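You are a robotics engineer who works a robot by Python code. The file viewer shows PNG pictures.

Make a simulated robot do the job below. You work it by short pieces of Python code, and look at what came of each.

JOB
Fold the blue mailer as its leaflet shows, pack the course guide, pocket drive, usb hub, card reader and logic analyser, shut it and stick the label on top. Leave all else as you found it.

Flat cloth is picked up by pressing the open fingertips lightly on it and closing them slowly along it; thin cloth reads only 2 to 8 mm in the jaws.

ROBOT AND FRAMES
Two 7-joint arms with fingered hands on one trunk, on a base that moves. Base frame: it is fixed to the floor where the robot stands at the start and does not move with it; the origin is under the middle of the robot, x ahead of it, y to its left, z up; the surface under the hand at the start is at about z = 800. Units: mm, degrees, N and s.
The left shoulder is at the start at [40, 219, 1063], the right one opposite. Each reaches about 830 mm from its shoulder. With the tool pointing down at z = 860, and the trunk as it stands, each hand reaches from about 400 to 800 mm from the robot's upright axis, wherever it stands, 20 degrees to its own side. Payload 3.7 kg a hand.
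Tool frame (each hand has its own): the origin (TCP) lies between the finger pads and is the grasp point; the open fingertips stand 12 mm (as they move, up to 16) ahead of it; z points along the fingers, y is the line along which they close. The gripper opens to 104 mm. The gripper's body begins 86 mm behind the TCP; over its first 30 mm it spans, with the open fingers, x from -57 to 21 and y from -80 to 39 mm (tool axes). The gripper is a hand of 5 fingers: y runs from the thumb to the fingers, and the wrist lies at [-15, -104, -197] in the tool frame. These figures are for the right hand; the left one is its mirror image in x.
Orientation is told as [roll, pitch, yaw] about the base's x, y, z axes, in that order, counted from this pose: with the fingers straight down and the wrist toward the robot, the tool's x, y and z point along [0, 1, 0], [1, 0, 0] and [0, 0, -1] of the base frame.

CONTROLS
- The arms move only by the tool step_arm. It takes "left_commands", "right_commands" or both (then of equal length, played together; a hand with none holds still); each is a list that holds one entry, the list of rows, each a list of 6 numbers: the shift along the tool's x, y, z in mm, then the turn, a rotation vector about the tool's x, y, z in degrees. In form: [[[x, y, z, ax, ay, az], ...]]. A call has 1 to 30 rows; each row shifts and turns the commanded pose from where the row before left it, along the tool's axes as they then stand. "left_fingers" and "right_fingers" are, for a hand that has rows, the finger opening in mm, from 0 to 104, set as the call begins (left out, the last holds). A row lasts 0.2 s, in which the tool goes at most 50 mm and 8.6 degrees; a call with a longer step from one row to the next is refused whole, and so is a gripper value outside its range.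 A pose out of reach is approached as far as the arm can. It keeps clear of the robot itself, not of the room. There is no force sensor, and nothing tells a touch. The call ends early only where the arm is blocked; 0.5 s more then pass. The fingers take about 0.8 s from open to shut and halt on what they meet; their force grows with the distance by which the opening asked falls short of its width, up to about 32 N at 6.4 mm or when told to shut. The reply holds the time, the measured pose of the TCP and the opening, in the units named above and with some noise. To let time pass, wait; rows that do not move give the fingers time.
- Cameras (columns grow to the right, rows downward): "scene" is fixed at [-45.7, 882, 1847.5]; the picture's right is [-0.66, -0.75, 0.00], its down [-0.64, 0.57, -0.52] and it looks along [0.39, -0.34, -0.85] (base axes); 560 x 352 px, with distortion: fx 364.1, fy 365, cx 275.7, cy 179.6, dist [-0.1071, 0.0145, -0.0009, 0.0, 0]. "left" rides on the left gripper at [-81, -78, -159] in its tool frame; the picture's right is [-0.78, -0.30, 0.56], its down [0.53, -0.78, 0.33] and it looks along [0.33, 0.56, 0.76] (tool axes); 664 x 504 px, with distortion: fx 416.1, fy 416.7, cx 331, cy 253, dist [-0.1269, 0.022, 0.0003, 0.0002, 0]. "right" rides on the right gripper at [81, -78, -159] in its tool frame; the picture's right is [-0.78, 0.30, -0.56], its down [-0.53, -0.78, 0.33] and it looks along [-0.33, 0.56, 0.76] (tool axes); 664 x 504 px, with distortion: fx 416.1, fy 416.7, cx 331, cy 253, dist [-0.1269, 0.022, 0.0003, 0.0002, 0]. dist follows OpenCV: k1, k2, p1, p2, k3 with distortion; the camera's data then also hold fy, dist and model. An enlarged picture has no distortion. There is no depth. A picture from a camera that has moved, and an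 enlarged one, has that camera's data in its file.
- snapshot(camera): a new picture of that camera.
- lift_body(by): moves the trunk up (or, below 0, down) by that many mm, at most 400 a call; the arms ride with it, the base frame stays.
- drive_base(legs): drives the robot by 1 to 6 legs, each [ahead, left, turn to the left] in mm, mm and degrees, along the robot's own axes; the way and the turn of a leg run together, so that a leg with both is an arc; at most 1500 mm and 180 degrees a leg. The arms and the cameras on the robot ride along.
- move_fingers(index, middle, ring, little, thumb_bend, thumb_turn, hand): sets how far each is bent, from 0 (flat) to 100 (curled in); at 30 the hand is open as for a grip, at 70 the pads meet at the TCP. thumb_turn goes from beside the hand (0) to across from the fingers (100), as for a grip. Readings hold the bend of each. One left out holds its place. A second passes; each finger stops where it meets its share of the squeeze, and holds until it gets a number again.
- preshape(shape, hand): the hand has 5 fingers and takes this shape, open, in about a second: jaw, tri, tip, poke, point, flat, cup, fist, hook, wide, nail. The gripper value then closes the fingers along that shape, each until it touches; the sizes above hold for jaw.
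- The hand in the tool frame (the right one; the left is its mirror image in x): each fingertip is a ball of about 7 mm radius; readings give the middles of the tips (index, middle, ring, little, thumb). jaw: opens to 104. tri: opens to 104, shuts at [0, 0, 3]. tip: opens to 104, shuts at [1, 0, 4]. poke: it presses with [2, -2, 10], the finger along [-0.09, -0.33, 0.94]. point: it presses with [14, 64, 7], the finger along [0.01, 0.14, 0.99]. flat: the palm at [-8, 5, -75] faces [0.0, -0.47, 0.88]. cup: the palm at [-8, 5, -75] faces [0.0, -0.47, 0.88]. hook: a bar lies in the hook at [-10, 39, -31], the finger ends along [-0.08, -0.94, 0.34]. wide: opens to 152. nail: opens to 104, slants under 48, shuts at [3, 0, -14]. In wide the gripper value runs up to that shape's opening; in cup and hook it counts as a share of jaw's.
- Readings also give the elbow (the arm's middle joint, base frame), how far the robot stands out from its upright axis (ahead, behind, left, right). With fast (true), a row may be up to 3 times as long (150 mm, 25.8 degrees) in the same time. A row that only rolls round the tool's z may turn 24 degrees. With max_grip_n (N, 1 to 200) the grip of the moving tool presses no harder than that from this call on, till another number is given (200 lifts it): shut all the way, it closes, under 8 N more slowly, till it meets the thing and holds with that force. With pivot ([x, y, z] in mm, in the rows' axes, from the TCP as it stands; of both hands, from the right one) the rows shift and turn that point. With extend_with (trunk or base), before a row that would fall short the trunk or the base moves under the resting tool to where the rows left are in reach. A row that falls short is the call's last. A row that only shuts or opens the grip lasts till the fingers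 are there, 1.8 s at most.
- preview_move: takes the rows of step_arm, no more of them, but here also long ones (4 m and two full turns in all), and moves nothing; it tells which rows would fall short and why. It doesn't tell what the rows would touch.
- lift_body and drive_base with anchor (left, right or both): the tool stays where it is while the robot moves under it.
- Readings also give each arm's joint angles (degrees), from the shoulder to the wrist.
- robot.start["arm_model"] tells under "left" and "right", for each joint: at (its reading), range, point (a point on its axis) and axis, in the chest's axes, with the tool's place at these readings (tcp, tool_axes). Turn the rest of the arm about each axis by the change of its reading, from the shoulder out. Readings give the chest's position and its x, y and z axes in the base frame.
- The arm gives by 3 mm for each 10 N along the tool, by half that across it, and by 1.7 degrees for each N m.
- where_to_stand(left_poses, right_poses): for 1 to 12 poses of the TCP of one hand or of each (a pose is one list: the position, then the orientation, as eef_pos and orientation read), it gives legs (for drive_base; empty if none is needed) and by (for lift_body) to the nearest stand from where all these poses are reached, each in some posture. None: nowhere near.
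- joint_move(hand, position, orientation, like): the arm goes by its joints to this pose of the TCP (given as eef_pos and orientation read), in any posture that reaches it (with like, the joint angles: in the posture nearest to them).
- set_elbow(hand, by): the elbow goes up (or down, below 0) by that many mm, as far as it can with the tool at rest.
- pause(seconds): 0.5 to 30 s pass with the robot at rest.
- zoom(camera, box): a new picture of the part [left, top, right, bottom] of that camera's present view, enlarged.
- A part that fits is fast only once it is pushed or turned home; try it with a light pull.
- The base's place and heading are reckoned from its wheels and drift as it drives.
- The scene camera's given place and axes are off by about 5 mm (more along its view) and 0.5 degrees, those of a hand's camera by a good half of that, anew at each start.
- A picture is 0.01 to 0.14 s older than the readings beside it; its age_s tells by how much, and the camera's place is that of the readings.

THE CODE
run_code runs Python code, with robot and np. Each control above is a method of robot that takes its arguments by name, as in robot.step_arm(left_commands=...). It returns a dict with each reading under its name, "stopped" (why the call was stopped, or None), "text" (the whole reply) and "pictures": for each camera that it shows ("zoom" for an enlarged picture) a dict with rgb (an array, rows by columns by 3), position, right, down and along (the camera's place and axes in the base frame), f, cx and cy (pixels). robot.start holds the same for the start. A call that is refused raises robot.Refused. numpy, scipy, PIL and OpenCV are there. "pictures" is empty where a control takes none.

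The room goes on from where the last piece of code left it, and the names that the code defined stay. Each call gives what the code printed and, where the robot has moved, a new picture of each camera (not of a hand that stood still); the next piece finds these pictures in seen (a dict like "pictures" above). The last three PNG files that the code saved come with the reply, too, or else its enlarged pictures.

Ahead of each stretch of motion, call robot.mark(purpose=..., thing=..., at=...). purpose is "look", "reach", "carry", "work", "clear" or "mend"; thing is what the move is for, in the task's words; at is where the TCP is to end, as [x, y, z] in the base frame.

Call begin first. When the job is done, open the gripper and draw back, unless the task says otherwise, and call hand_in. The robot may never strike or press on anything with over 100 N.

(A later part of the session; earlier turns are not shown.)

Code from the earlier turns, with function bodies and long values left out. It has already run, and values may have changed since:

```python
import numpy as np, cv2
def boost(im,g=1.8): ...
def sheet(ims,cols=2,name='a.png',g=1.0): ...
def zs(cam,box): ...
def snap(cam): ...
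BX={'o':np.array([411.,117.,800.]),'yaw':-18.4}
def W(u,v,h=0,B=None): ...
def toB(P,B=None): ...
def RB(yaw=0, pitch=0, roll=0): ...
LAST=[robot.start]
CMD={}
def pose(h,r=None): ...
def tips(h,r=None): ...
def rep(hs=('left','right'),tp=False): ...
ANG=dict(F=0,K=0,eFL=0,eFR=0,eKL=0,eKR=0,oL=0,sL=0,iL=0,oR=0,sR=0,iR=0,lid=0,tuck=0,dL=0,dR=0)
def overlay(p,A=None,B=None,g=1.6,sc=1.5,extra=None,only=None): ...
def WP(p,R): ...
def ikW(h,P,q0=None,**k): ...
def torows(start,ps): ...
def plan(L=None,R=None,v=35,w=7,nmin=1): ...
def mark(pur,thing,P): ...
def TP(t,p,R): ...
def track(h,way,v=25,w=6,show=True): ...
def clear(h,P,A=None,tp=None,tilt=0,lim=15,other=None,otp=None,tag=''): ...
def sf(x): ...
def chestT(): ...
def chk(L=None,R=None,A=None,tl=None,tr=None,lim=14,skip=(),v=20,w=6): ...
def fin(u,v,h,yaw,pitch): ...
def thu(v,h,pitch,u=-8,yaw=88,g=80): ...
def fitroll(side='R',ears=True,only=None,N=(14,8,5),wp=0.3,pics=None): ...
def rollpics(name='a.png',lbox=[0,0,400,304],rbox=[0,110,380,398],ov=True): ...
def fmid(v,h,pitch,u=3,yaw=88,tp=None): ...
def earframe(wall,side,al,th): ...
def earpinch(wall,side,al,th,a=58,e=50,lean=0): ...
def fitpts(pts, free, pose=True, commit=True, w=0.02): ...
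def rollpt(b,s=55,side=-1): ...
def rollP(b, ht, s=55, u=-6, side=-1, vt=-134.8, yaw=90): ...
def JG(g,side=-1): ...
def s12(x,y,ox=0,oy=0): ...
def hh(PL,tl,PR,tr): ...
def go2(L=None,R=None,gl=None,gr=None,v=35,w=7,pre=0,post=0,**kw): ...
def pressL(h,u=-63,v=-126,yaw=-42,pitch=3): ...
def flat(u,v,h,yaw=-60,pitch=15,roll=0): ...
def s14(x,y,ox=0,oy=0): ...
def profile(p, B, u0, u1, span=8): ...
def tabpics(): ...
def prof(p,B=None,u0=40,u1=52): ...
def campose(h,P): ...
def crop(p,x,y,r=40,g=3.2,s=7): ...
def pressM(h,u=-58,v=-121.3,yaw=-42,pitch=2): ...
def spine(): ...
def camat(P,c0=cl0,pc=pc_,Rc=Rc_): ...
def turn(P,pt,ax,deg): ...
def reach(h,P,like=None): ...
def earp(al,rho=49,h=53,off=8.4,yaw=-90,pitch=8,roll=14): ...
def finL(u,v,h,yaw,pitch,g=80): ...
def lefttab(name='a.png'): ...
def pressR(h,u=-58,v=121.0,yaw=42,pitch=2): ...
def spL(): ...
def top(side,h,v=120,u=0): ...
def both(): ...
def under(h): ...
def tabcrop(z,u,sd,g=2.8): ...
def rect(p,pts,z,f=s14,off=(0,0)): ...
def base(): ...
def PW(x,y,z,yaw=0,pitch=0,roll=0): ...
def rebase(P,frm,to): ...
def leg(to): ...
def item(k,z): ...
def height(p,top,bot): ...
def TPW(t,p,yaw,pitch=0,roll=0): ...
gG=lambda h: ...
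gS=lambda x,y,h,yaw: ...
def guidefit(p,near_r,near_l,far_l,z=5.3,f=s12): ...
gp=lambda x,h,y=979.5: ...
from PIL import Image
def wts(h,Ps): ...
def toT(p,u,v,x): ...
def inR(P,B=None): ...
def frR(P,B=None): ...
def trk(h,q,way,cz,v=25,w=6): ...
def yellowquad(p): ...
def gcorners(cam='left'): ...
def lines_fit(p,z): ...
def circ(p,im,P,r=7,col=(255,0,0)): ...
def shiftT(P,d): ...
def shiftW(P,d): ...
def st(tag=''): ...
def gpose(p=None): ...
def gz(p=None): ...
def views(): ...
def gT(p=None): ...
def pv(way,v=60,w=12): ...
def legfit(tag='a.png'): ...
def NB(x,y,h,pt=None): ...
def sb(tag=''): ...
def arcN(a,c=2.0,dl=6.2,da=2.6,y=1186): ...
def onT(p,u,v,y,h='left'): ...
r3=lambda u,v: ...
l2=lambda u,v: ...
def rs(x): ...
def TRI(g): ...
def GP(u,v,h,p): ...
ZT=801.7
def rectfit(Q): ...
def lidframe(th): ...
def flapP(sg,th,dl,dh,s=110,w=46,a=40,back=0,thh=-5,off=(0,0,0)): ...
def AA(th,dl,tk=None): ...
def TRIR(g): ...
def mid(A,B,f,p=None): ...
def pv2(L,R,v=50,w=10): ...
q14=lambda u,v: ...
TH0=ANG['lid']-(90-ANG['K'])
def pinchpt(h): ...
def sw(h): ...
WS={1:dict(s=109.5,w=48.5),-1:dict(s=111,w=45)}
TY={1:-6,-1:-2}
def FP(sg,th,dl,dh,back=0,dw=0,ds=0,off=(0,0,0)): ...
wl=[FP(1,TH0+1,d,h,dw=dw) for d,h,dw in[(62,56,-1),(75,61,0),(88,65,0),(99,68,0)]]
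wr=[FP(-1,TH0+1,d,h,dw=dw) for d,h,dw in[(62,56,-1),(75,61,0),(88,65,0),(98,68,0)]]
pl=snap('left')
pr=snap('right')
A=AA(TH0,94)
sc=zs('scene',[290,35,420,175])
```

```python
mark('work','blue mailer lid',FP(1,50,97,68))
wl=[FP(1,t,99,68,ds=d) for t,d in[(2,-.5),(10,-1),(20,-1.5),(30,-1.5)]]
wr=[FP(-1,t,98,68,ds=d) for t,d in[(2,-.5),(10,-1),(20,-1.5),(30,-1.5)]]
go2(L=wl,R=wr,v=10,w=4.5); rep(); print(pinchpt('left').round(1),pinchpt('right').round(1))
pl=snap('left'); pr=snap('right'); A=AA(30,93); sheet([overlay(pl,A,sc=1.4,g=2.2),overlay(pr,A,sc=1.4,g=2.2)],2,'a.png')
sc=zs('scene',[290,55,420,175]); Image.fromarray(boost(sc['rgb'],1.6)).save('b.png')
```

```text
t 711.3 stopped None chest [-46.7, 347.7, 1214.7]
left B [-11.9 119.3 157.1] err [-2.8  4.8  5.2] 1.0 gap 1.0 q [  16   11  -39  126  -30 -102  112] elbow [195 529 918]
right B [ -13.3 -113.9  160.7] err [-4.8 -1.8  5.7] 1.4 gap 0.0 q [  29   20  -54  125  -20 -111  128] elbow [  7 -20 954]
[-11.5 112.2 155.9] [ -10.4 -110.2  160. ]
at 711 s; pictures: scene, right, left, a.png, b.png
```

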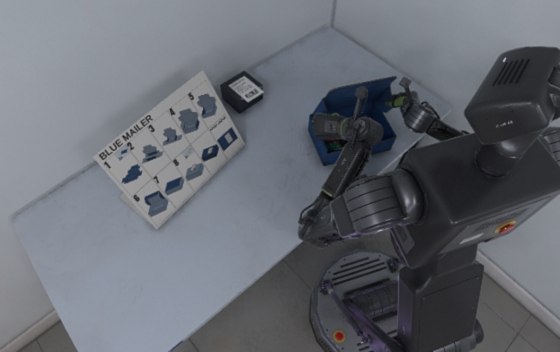

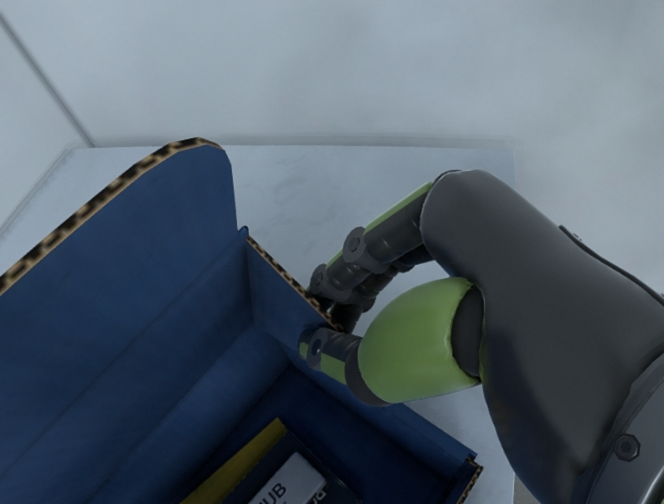

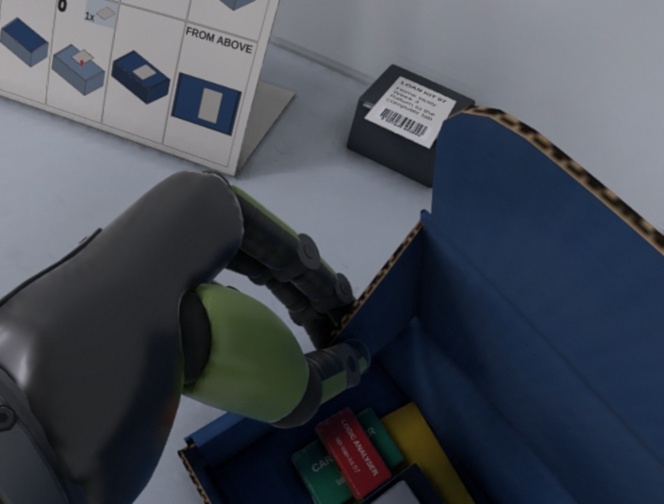

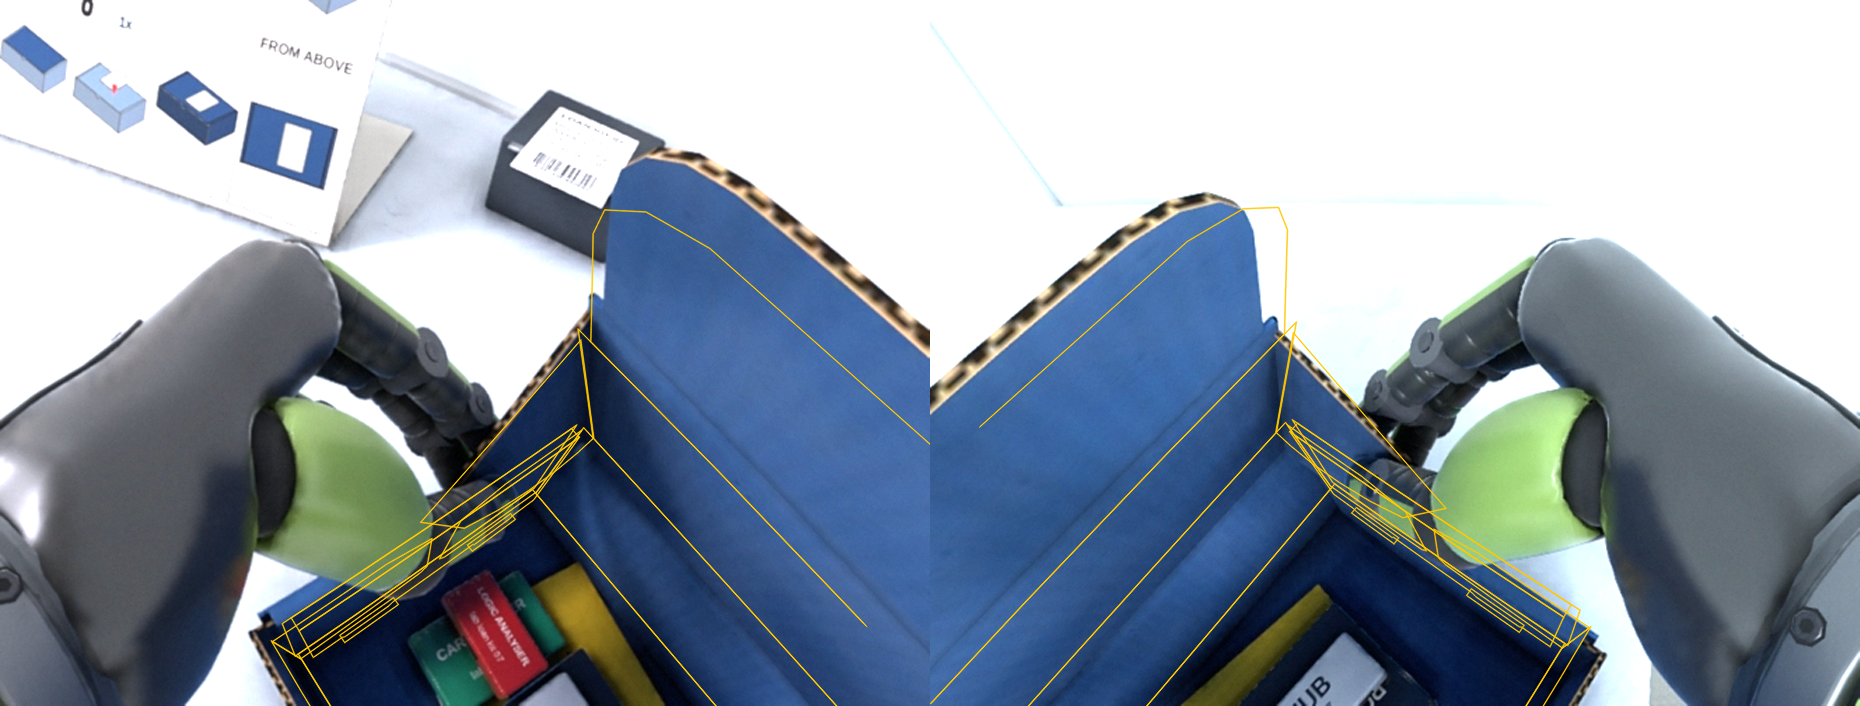

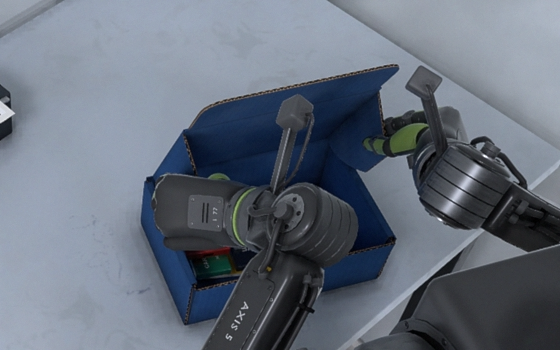

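```python
ANG.update({k:v for k,v in A.items()})
fitpts([(pl,'lid',2,q14(593,295)),(pr,'lid',1,q14(1271,319)),(pl,'F',7,q14(252,632)),(pr,'F',1,q14(1606,652)),(pl,'lid',3,q14(588,447)),(pr,'lid',0,q14(1283,452)),(pl,'sL',0,q14(259,616)),(pr,'sR',0,q14(1597,638))],['lid','K','F'])
print(sw('left'),sw('right'))
a=zs('scene',[300,100,350,150]); b=zs('scene',[355,85,405,135]); c=zs('left',[330,260,480,374]); d=zs('right',[190,260,340,374])
sheet([boost(x['rgb'],2.2) for x in(a,b,c,d)],2,'b.png'); sheet([overlay(pl,sc=1.4,g=2.2),overlay(pr,sc=1.4,g=2.2)],2,'a.png')
```

```text
res mm [0.1 1.1 0.4 1.3 5.1 4.2 1.2 0.6] [388.1 159.7 -25.7] {'lid': 33.1, 'K': 82.4, 'F': 87.8}
{'s': np.float64(109.4), 'w': np.float64(52.5), 'dl': np.float64(98.6)} {'s': np.float64(110.5), 'w': np.float64(44.9), 'dl': np.float64(91.1)}
at 711 s; pictures: b.png, a.png
```

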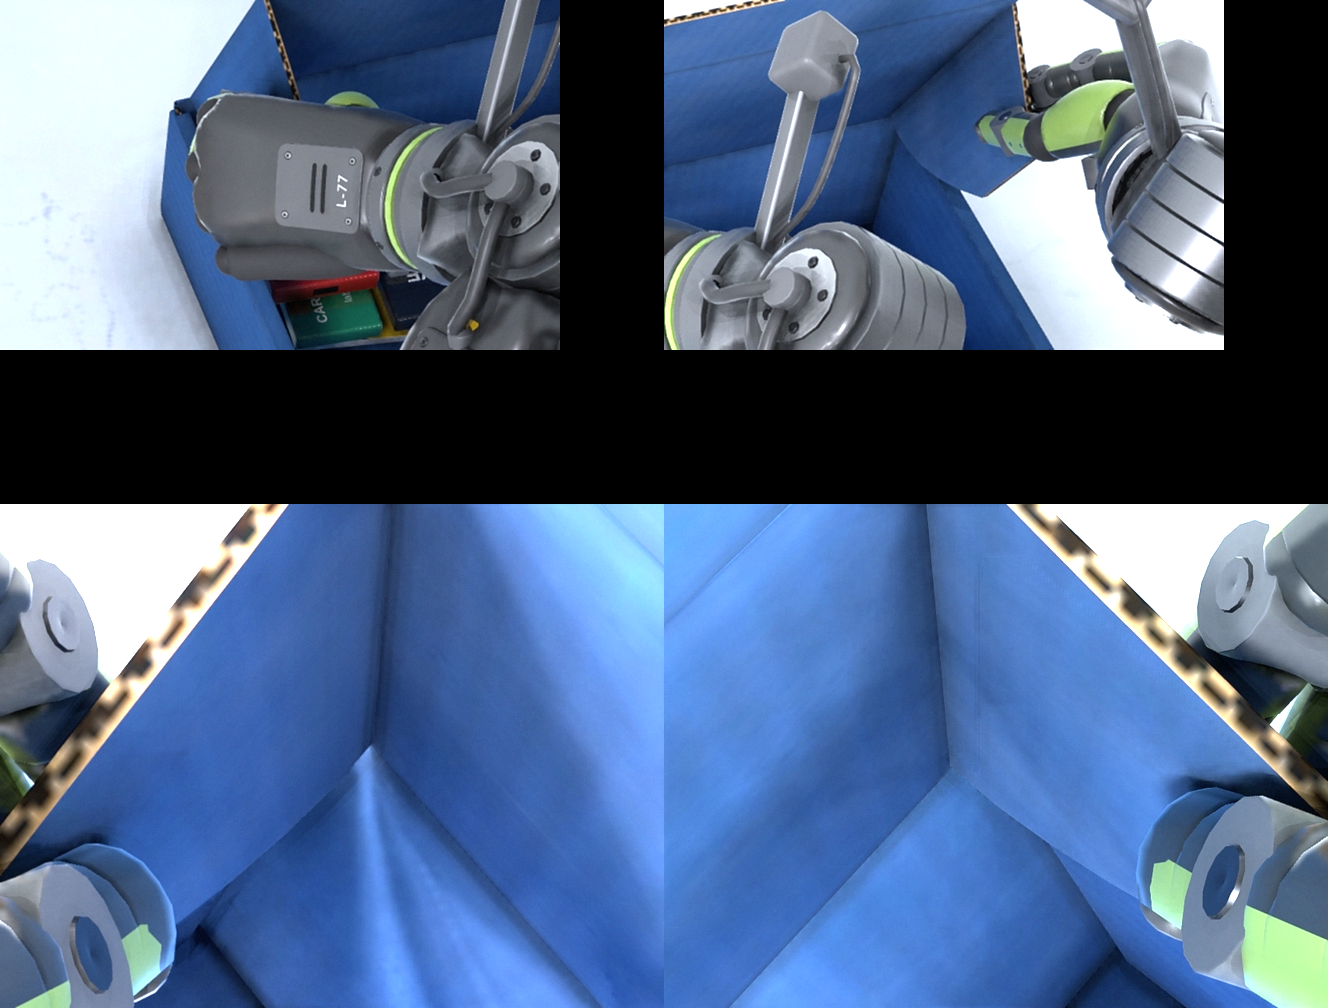

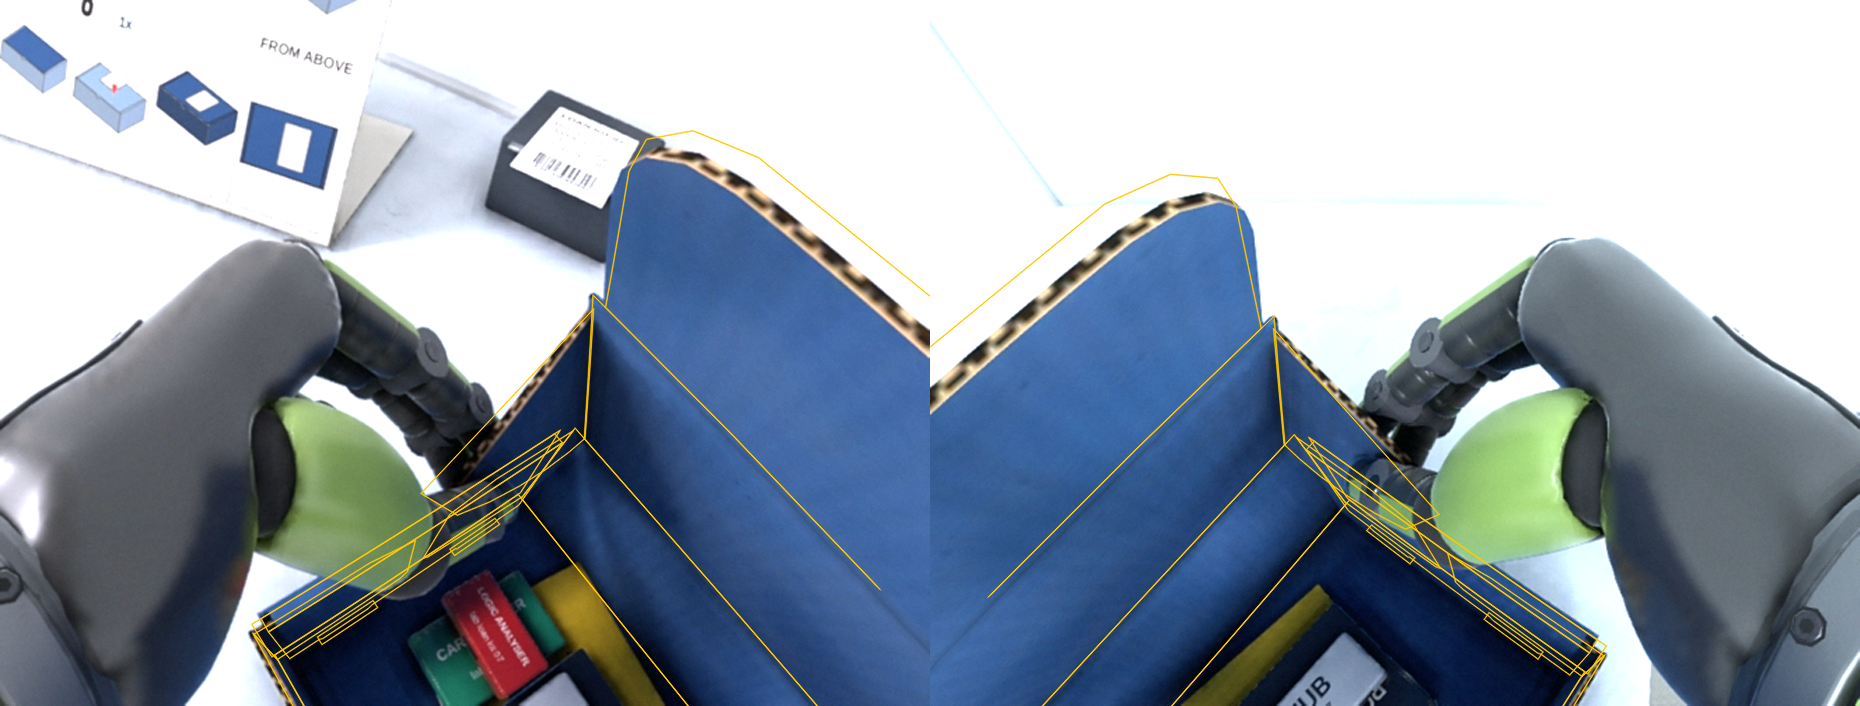

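```python
th_now=ANG['lid']-(90-ANG['K']); print(th_now)
Hc=np.array([89.5,0,80.])
def arcpose(h,dth,pre=1.0,dv=0):
    p=toB(pose(h)[0]); c=toB(CMD[h][0]); r=p-Hc; t=np.radians(dth)
    q=np.array([r[0]*np.cos(t)-r[2]*np.sin(t),0,r[0]*np.sin(t)+r[2]*np.cos(t)])+Hc; q[1]=c[1]+dv; q[2]-=pre
    return (W(*q),CMD[h][1])
wl=[arcpose('left',d,p,dv) for d,p,dv in[(5,2,1.5),(12,1.5,3),(19,1.5,4),(26,1.5,5)]]
wr=[arcpose('right',d,p,dv) for d,p,dv in[(5,2,1),(12,1.5,2),(19,1.5,2),(26,1.5,2)]]
A=AA(th_now+26,92)
clear('left',wl[-1],A,lim=25,other=wr[-1]); clear('right',wr[-1],A,lim=25)
print(pv2(wl,wr,v=10,w=5))
```

```text
25.45595965791948
 left [-26, 115, 108] eFL:middletip 17; tuck:palm 25; dL:indextip -7; oL:middletip 14; iL:middletip 12
 right [-25, -114, 113] eFR:middletip 23; lid:index 25; tuck:palm 22; dR:indextip -6; oR:middletip 18; iR:middletip 18
every row is in reach
at 711 s; pictures: scene
```

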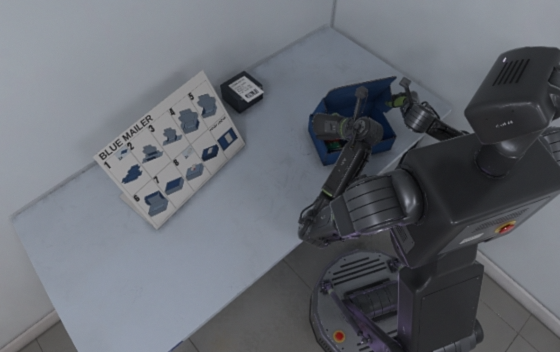

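```python
mark('work','blue mailer lid',wl[-1])
go2(L=wl,R=wr,v=9,w=4.5); rep(); print(pinchpt('left').round(1),pinchpt('right').round(1))
pl=snap('left'); pr=snap('right'); sheet([overlay(pl,A,sc=1.4,g=2.2),overlay(pr,A,sc=1.4,g=2.2)],2,'a.png')
sc=zs('scene',[295,85,405,185]); Image.fromarray(boost(sc['rgb'],1.8)).save('b.png')
```

```text
t 713.2 stopped None chest [-46.5, 346.1, 1213.8]
left B [-27.1 118.7 109.5] err [-0.6  3.6  1.8] 0.6 gap 0.3 q [  8  15 -41 126 -33 -97 118] elbow [167 566 909]
right B [ -26.  -116.   116.6] err [-1.3 -1.5  4. ] 1.6 gap 0.0 q [  23   22  -58  125  -26 -108  134] elbow [-28 -13 938]
[-28.1 111.4 108.1] [ -23.  -112.6  116.3]
at 713 s; pictures: scene, right, left, a.png, b.png
```

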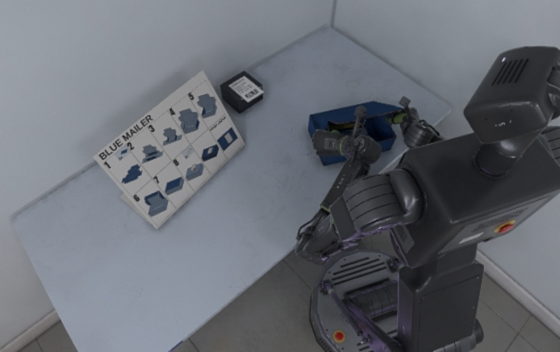

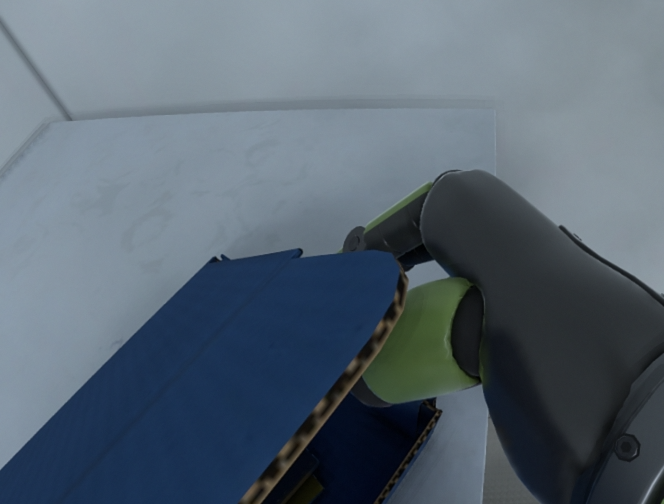

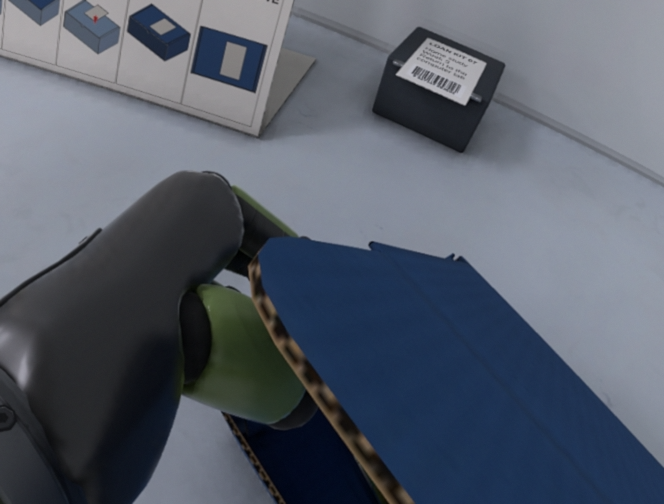

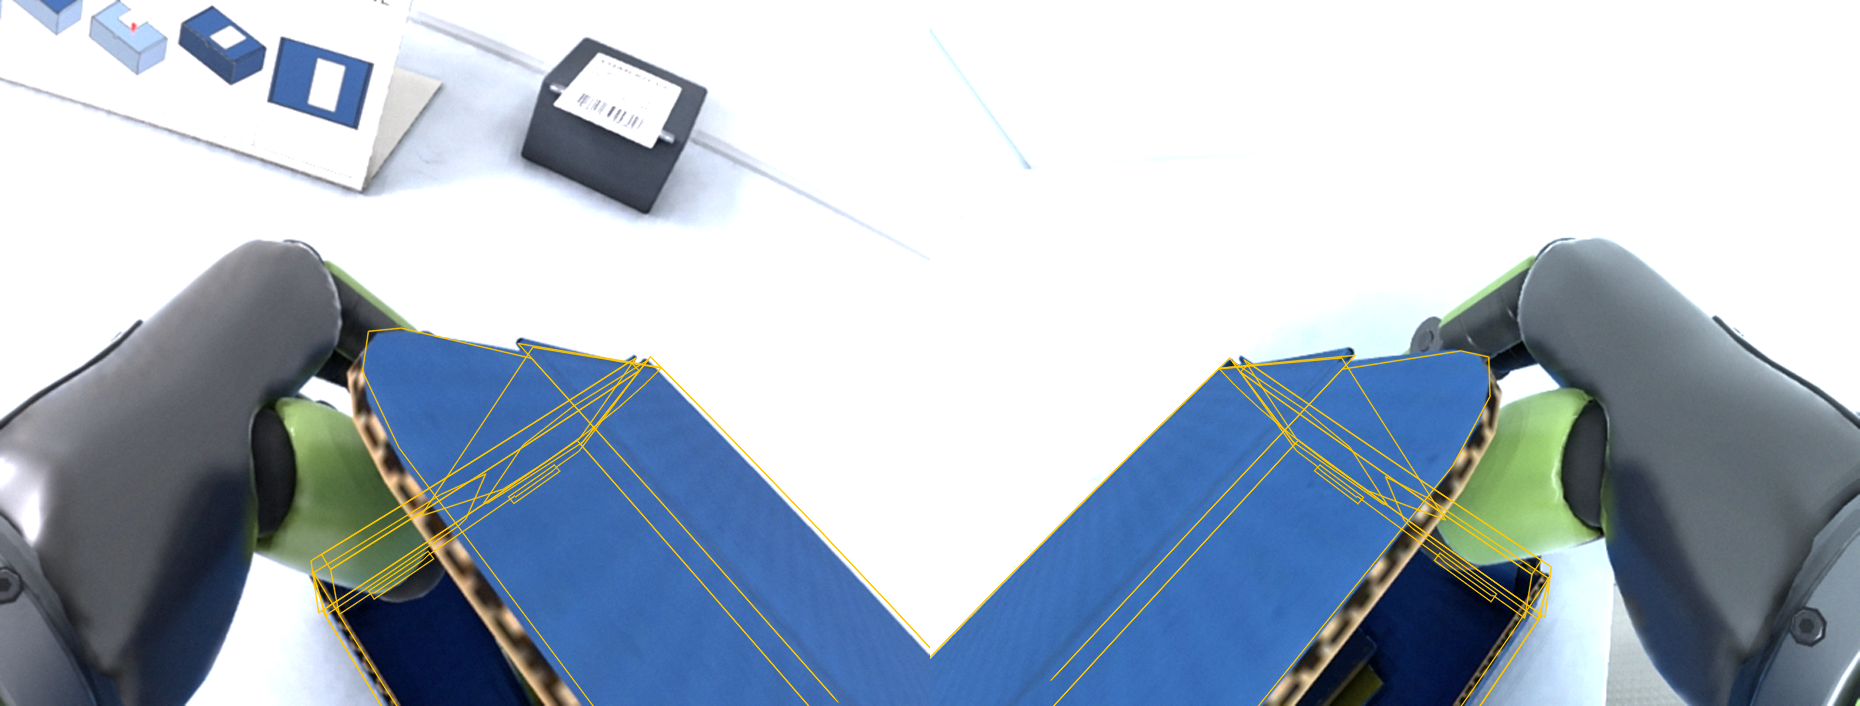

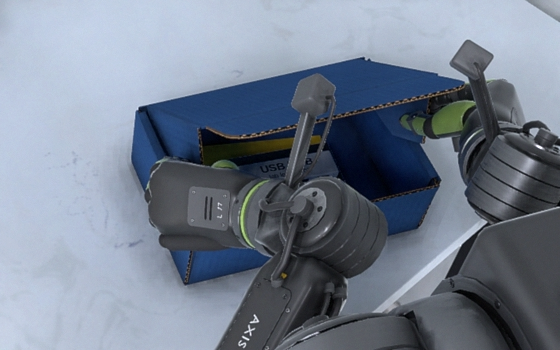

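```python
ANG.update(A)
fitpts([(pl,'lid',2,q14(519,340)),(pr,'lid',1,q14(1352,350)),(pl,'lid',3,q14(640,361)),(pr,'lid',0,q14(1238,362)),(pl,'K',2,q14(646,359)),(pr,'K',1,q14(1229,361)),(pr,'F',1,q14(1547,574)),(pl,'F',7,q14(313,580)),(pl,'tuck',5,q14(362,430)),(pr,'tuck',4,q14(1490,430))][:8],['lid','K','F'])
ANG['tuck']=0
def outway(h):
    sg=1 if h=='left' else -1; P=CMD[h]; p=toB(P[0])
    a=shiftT(P,[0,0,-42]); b=(W(*(toB(a[0])+[-2,sg*35,0])),P[1]); c=(W(*(toB(a[0])+[10,sg*80,10])),P[1])
    return [a,b,c]
oL,oR=outway('left'),outway('right')
chk(L=oL,R=oR,tl=TRI(26),tr=TRIR(26),lim=22,skip=('hub','reader','table','base'),v=8); print(pv2(oL,oR,v=25),[toB(P[0]).round() for P in oL])
```

```text
res mm [0.6 1.  8.4 9.8 0.8 1.  0.2 1.2] [403.8 152.  -25.1] {'lid': 43.1, 'K': 97.2, 'F': 74.9}
rows 16 {('left', 'eFL'): (16, 'middletip', 0), ('left', 'dL'): (1, 'thumbtip', 3), ('left', 'oL'): (18, 'middletip', 0), ('left', 'iL'): (21, 'middletip', 0), ('right', 'eFR'): (19, 'middletip', 0), ('right', 'dR'): (3, 'thumbtip', 2), ('right', 'oR'): (22, 'middletip', 0)}
left max err 0.0 end q [-5, 5, -12, 138, -26, -86, 89] elbow [84.0, 553.0, 898.0] min y elbow/wrist 529 328 min z elbow 897
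    q4 130.0 138.0 q6 -91.0 -86.0
right max err 0.0 end q [-4, 2, -17, 138, -32, -88, 89] elbow [-108.0, 125.0, 896.0] min y elbow/wrist 77 98 min z elbow 896
    q4 129.0 138.0 q6 -99.0 -88.0
every row is in reach [array([-70., 127., 137.]), array([-72., 162., 137.]), array([-60., 207., 147.])]
at 713 s; pictures: scene
```

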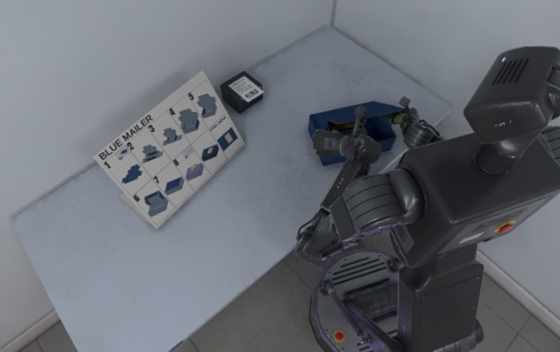

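```python
BX['o']=np.array([388.0,159.4,ZT]); BX['yaw']=-25.1; ANG.update(K=84.5,F=87.8,lid=55.8)
def outway(h):
    sg=1 if h=='left' else -1; P=CMD[h]; p=toB(P[0]); R1=flapP(sg,0,45,45)[1]
    return [(W(*(p+[-22,sg*2,8])),P[1]),(W(*(p+[-44,sg*8,16])),P[1]),mid(P,(P[0],R1),0.5,p+[-42,sg*52,18]),(W(*(p+[-15,sg*100,35])),R1)]
oL,oR=outway('left'),outway('right')
chk(L=oL,R=oR,tl=TRI(36),tr=TRIR(36),lim=22,skip=('hub','reader','table','base'),v=8); print(pv2(oL,oR,v=25),[toB(P[0]).round() for P in oL])
mark('clear','blue mailer dust flaps',oL[-1])
go2(L=oL,R=oR,gl=36,gr=36,v=20,w=6,pre=2); rep()
pl=snap('left'); pr=snap('right'); sheet([overlay(pl,sc=1.4,g=1.8),overlay(pr,sc=1.4,g=1.8)],2,'a.png')
sc=zs('scene',[295,85,405,185]); Image.fromarray(boost(sc['rgb'],1.8)).save('b.png')
```

```text
rows 19 {('left', 'dL'): (11, 'thumbtip', 2), ('left', 'oL'): (17, 'middletip', 0), ('left', 'iL'): (21, 'middletip', 0), ('right', 'dR'): (13, 'thumbtip', 1), ('right', 'oR'): (20, 'middletip', 0)}
left max err 0.0 end q [-8, 27, -1, 136, 13, -72, 83] elbow [121.0, 665.0, 932.0] min y elbow/wrist 536 325 min z elbow 898
    q4 130.0 140.0 q6 -90.0 -72.0
right max err 0.0 end q [-6, 22, -6, 139, 6, -77, 84] elbow [-161.0, 29.0, 918.0] min y elbow/wrist 29 22 min z elbow 897
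    q4 128.0 141.0 q6 -98.0 -77.0
every row is in reach [array([-47., 118., 116.]), array([-69., 124., 124.]), array([-67., 168., 126.]), array([-40., 216., 143.])]
t 716.6 stopped None chest [-46.3, 347.5, 1214.3]
left B [-39.7 216.5 142.4] err [ 0.7  0.9 -0.3] 0.3 gap 37.1 q [ -2  52 -18 137  11 -67 112] elbow [ 193  749 1017]
right B [ -44.4 -213.4  149.4] err [-3.5  0.5  1.8] 0.6 gap 35.0 q [  6  55 -29 140   6 -72 121] elbow [-171 -116 1025]
at 717 s; pictures: scene, right, left, a.png, b.png
```

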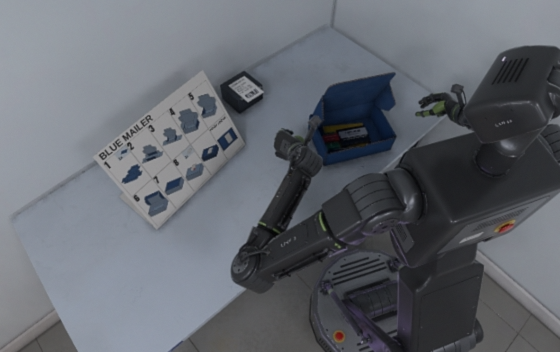

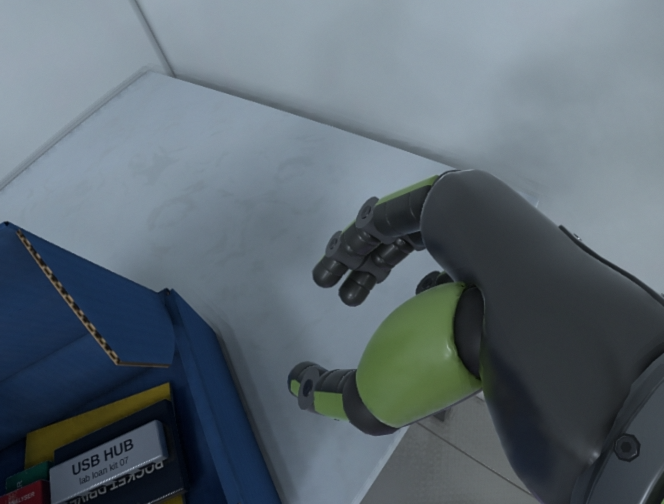

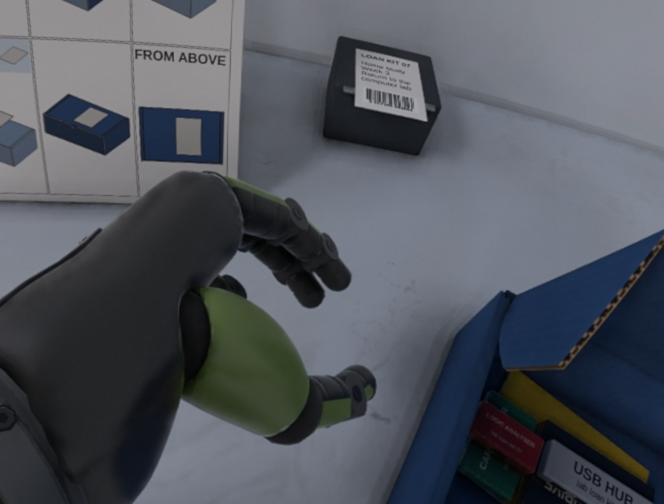

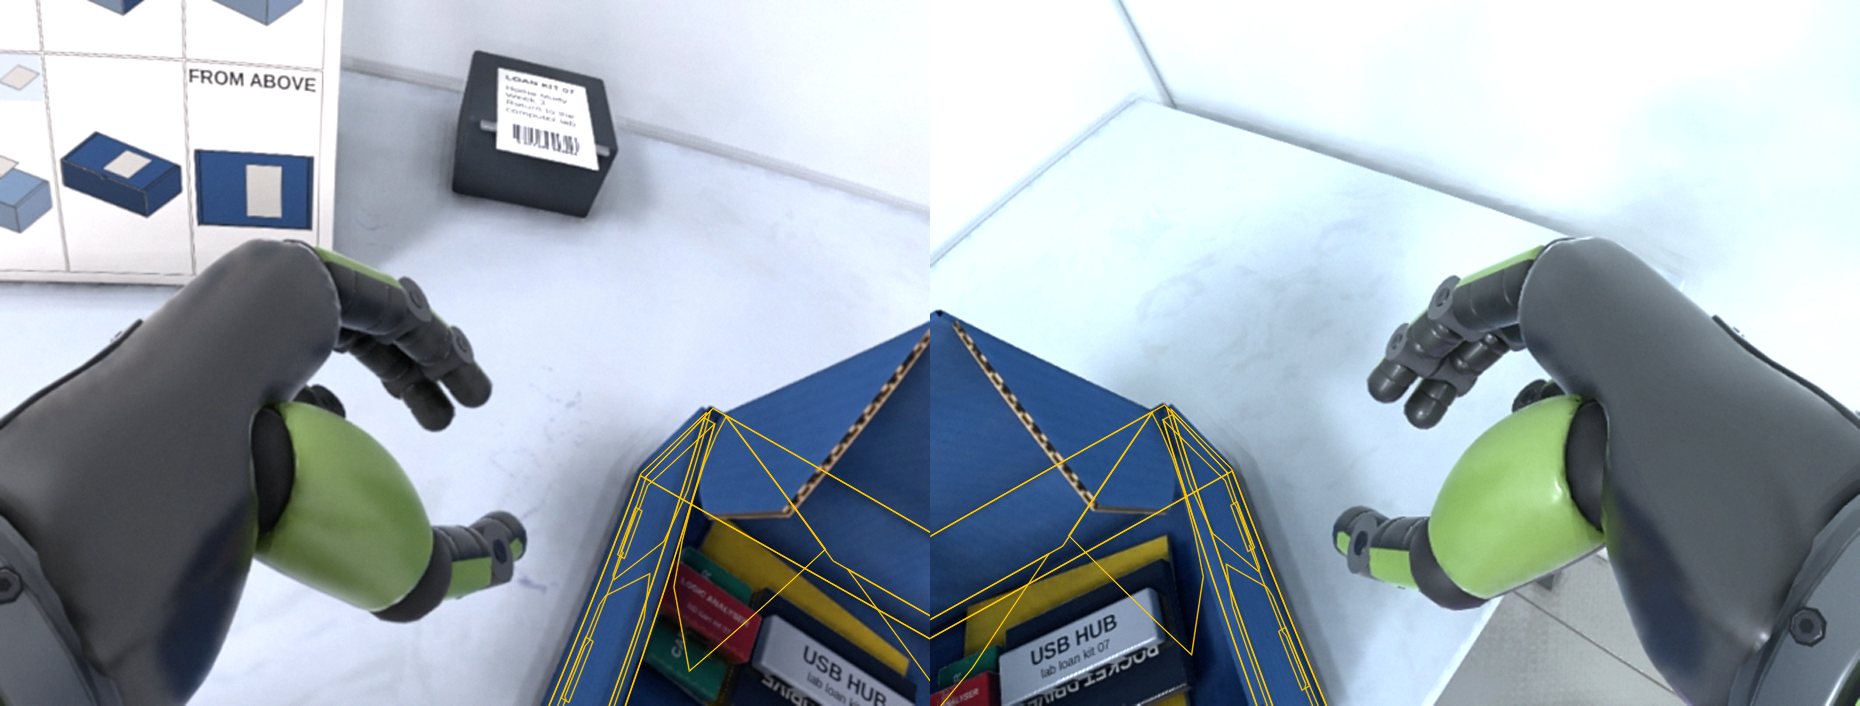

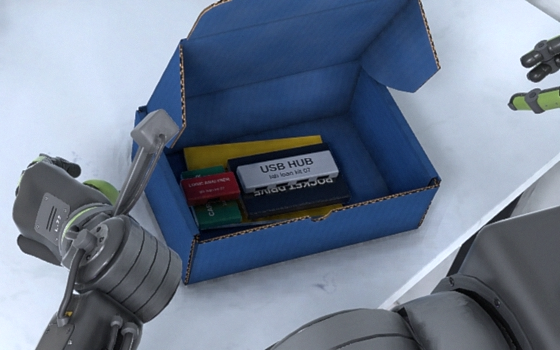

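```python
ANG.update(lid=28,dL=87,dR=87)
fitpts([(pl,'dL',6,q14(790,516)),(pl,'dL',5,q14(708,517)),(pr,'dR',6,q14(1097,511)),(pr,'dR',5,q14(1172,514)),(pr,'lid',1,q14(939,312)),(pl,'oL',3,q14(636,472)),(pr,'oR',3,q14(1237,472)),(pl,'K',2,q14(708,407)),(pr,'K',1,q14(1167,405))],['lid','K','dL','dR'])
c=zs('left',[450,270,600,384]); d=zs('right',[90,270,240,384])
sheet([boost(x['rgb'],2.2) for x in(c,d)],2,'b.png'); sheet([overlay(pl,sc=1.4,g=2),overlay(pr,sc=1.4,g=2)],2,'a.png'); print(ANG['lid']-(90-ANG['K']))
```

```text
res mm [0.8 0.8 0.8 1.2 0.6 2.6 3.6 2.1 2.1] [386.6 161.3 -25.5] {'lid': 27.9, 'K': 83.6, 'dL': 81.6, 'dR': 80.7}
21.48423399239246
at 717 s; pictures: b.png, a.png
```

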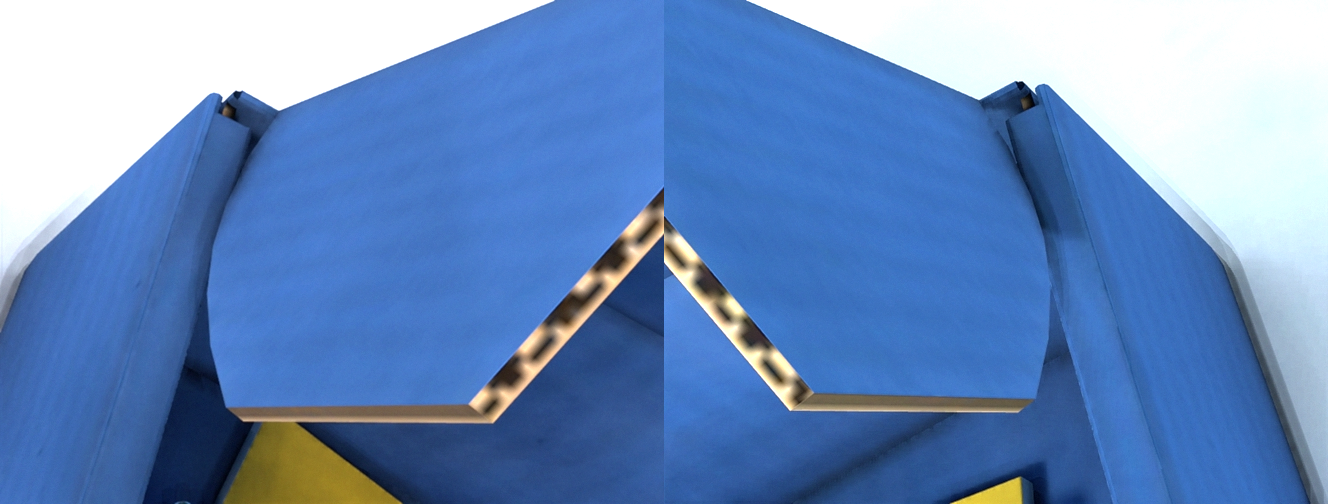

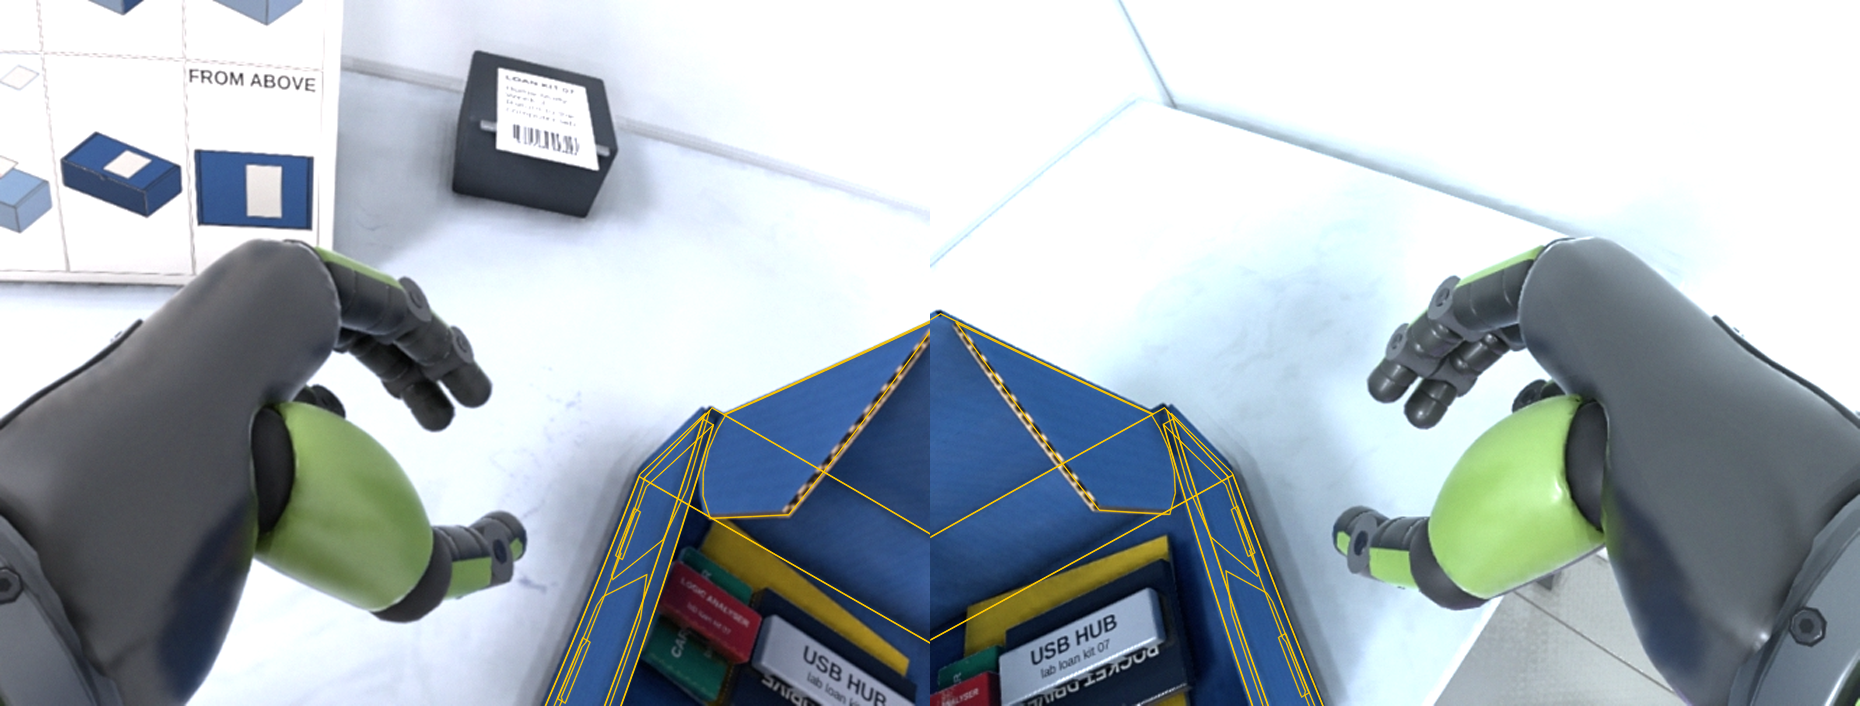

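```python
ANG['tuck']=0; TH1=ANG['lid']-(90-ANG['K'])
def tuckframe(th,tk):
    H,es,n=lidframe(th); C=H+159*es; a=np.radians(th+tk); d=np.array([-np.sin(a),0,np.cos(a)]); no=np.array([np.cos(a),0,np.sin(a)]); return C,d,no
def TK(th,tk,pitch,t=54,v=45,back=0,ty=-2,yaw=0):
    C,d,no=tuckframe(th,tk); return TP((0,ty,3.5+back),C+t*d+[0,v,0],RB(yaw,pitch))
BS=WP((109,50,50),RB(-87,12))
clear('left',BS,AA(TH1,82,0),TRI(60),lim=25); print(reach('left',BS))
wayL=[mid(CMD['left'],BS,0.35,(40,235,130)),mid(CMD['left'],BS,0.8,(118,175,85)),WP((120,95,56),RB(-87,12)),WP((114,55,50),RB(-87,12)),BS]
pre=TK(TH1,0,TH1,back=58)
wayR=[mid(CMD['right'],pre,0.25,(-45,-215,250)),mid(CMD['right'],pre,0.6,(-35,-130,335)),mid(CMD['right'],pre,0.9,(-15,-10,345)),pre]
chk(L=wayL,R=wayR,tl=TRI(60),tr=TRIR(46),lim=22,skip=('hub','reader','table','base'))
fold=[TK(TH1,0,TH1),TK(25,15,50),TK(26,40,68),TK(26,70,80),TK(26,95,90)]
qr=np.array(LAST[0]['right_joint angles'])
for P,(th,tk) in zip(fold,[(TH1,0),(25,15),(26,40),(26,70),(26,95)]):
    clear('right',P,AA(th,84,tk),TRIR(2),lim=20,other=BS,otp=TRI(60)); qr,e,pts=ikW('right',P,qr); print('    ',qr.round(),round(e),pts[3].round(),pts[5].round())
print(pv2(wayL,wayR+fold))
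```

```text
left [109, 50, 50] K:index 3; eKL:thumb 17; lid:index 3; dL:cam 9; oL:thumb 24; iL:thumb 23
([67, 18, -79, 41, -57, 62, 96], np.float64(0.0), 585)
rows 25 {('left', 'K'): (3, 'index', 24), ('left', 'lid'): (3, 'index', 24), ('left', 'eKL'): (13, 'thumb', 23), ('left', 'dL'): (9, 'cam', 24), ('left', 'oL'): (20, 'thumb', 23)}
left max err 0.0 end q [57, 12, -43, 41, 90, -74, -80] elbow [346.0, 467.0, 1055.0] min y elbow/wrist 467 286 min z elbow 1013
    q4 34.0 133.0 q6 -78.0 -20.0
right max err 23.6 end q [117, 7, -101, 112, 56, -90, 109] elbow [149.0, -5.0, 1355.0] min y elbow/wrist -169 18 min z elbow 1010
    q4 112.0 144.0 q6 -102.0 -78.0
 right [13, 45, 282] tuck:thumbtip -3
     [ 105.    7. -101.  110.   44.  -92.  107.] 0 [ 169.  -17. 1292.] [ 259.  256. 1229.]
 right [-12, 45, 269] tuck:thumbtip -3
     [ 24.  -6. -59. 118. -54. -82.  46.] 0 [ 41. 119. 931.] [ 191.  288. 1117.]
 right [-31, 45, 248] tuck:thumbtip -3
     [ 15.   1. -65. 113. -80. -69.  66.] 0 [-14. 102. 910.] [ 172.  297. 1027.]
 right [-36, 45, 220] tuck:thumbtip -3
     [ 16.   5. -70. 102. -98. -70.  86.] 0 [-22.  82. 911.] [176. 295. 953.]
 right [-29, 45, 197] tuck:thumbtip -6
     [  20.    6.  -75.   89. -107.  -78.  101.] 0 [ -3.  71. 918.] [196. 286. 894.]
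right hand would fall short: row 1, 2, 3, 4, 5, 6, 14, 15, 16, 17 (row 1: joint 4 at its end (1 is at the shoulder); short by 9.0 mm and 1.0 degrees; another posture of the arm reaches the last pose; with extend_with the robot looks for a place from which the rows are in reach)
at 717 s; pictures: scene
```

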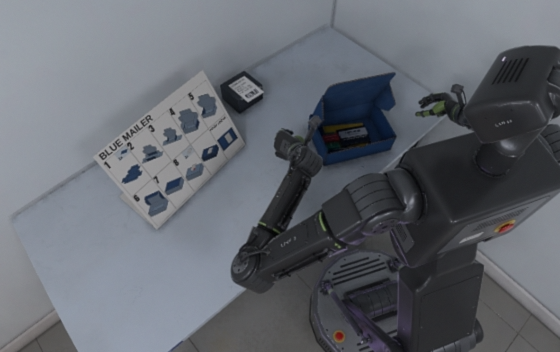

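```python
def pvR(way,v=50,w=10):
    ps=plan(R=way,v=v,w=w); n=len(ps['right'])
    if n>30: ps=plan(R=way,v=v*n/29,w=w*n/29)
    r=robot.preview_move(right_commands=[torows(CMD['right'],ps['right'])]); return len(ps['right']),r['text'].split('\nright fingertips')[0][:260]
for v in(45,20,0,-30):
    pre=TK(TH1,0,TH1+8,back=45,v=v)
    wayR=[mid(CMD['right'],pre,0.05,(10,-225,200)),mid(CMD['right'],pre,0.3,(50,-200,290)),mid(CMD['right'],pre,0.7,(35,-110,335)),pre]
    fold=[TK(TH1,0,TH1+8,v=v),TK(25,15,50,v=v),TK(26,40,68,v=v),TK(26,70,80,v=v),TK(26,95,90,v=v)]
    print(v,pvR(wayR),pvR(wayR+fold))
    o=track('right',wayR+fold,show=False); print([ (a[0].round().astype(int).tolist()) for a in o[::6]])
```

```text
45 (10, 'every row is in reach') (17, 'every row is in reach')
[[8, 49, -24, 138, 11, -75, 112], [47, 46, -37, 129, 26, -91, 95], [95, 31, -86, 127, 34, -99, 104], [109, 5, -105, 115, 40, -96, 114], [47, 7, -86, 116, -51, -101, 72]]
20 (9, 'every row is in reach') (16, 'every row is in reach')
[[8, 49, -24, 138, 11, -75, 112], [47, 46, -37, 129, 26, -91, 95], [95, 31, -86, 127, 33, -99, 104], [104, 10, -105, 118, 33, -98, 113], [28, 10, -75, 118, -69, -83, 69]]
0 (9, 'every row is in reach') (16, 'every row is in reach')
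[[8, 49, -24, 138, 11, -75, 112], [48, 46, -37, 129, 26, -91, 95], [96, 31, -87, 128, 34, -99, 104], [99, 13, -106, 124, 23, -104, 112], [20, 13, -71, 116, -81, -74, 75]]
-30 (8, 'every row is in reach') (15, 'every row is in reach')
[[8, 49, -24, 138, 11, -75, 112], [48, 46, -37, 129, 26, -91, 95], [96, 32, -87, 129, 33, -99, 103], [90, 19, -104, 130, 6, -110, 105], [15, 18, -67, 115, -91, -69, 86]]
at 717 s; pictures: scene
```

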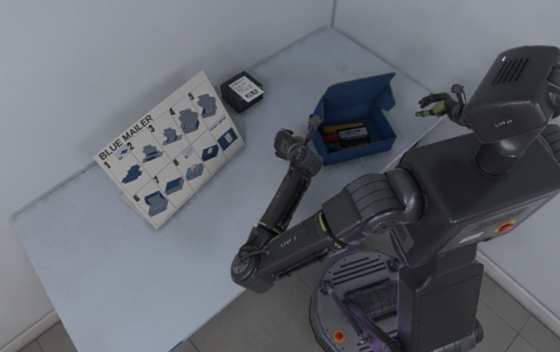

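```python
VT=42
BS=WP((109,58,52),RB(-87,12))
wayL=[mid(CMD['left'],BS,0.35,(35,240,130)),mid(CMD['left'],BS,0.8,(112,185,88)),WP((120,105,60),RB(-87,12)),WP((115,64,53),RB(-87,12)),BS]
pre=TK(TH1,0,TH1+8,back=48,v=VT)
wayR=[mid(CMD['right'],pre,0.05,(10,-228,200)),mid(CMD['right'],pre,0.3,(48,-205,295)),mid(CMD['right'],pre,0.7,(30,-110,342)),mid(CMD['right'],pre,0.95,(0,0,334)),pre]
fold=[TK(TH1,0,TH1+8,v=VT),TK(25,15,50,v=VT),TK(26,40,68,v=VT),TK(26,70,80,v=VT),TK(26,95,90,v=VT)]
chk(L=wayL,R=wayR,tl=TRI(60),tr=TRIR(46),lim=22,skip=('hub','reader','table','base'))
print(pv2(wayL,wayR,v=35,w=7)); print(pvR(wayR+fold,v=30,w=6))
```

```text
rows 25 {('right', 'tuck'): (22, 'thumbtip', 17), ('left', 'K'): (3, 'index', 24), ('left', 'lid'): (3, 'index', 24), ('left', 'dL'): (8, 'thumb', 24), ('left', 'eKL'): (11, 'thumb', 24), ('left', 'oL'): (18, 'thumb', 24), ('left', 'iL'): (19, 'thumb', 24)}
left max err 0.0 end q [57, 13, -43, 42, 90, -75, -80] elbow [348.0, 472.0, 1056.0] min y elbow/wrist 471 293 min z elbow 1013
    q4 35.0 133.0 q6 -79.0 -19.0
right max err 0.0 end q [114, 5, -103, 117, 45, -97, 115] elbow [160.0, -1.0, 1337.0] min y elbow/wrist -155 -8 min z elbow 1000
    q4 117.0 138.0 q6 -98.0 -75.0
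every row is in reach
(28, 'every row is in reach')
at 717 s; pictures: scene
```

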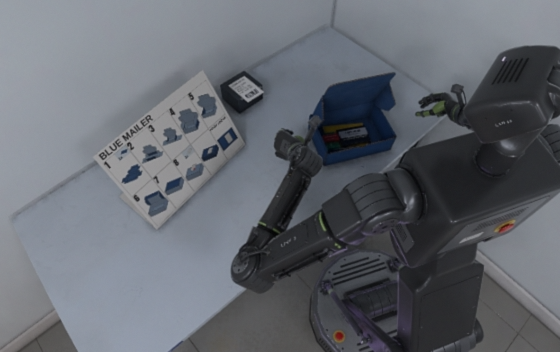

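```python
mark('reach','blue mailer tuck flap',fold[0])
go2(L=wayL[:-1],R=wayR,gl=60,gr=46,v=32,w=7,max_grip_n=18); rep()
pl=snap('left'); pr=snap('right'); sheet([overlay(pl,sc=1.4,g=1.6),overlay(pr,sc=1.4,g=1.6)],2,'a.png')
sc=zs('scene',[275,55,415,175]); Image.fromarray(boost(sc['rgb'],1.8)).save('b.png')
```

```text
t 721.9 stopped None chest [-43.1, 346.3, 1214.8]
left B [113.4  66.   51.1] err [-1.6  2.  -1.9] 0.4 gap 58.6 q [ 61  17 -59  41 106 -70 -82] elbow [ 362  486 1078]
right B [-14.6  44.5 323.6] err [-3.9  2.5 -0.1] 0.3 gap 44.7 q [  85    6  -80  119   21 -116   88] elbow [ 184  -10 1191]
at 722 s; pictures: scene, right, left, a.png, b.png
```

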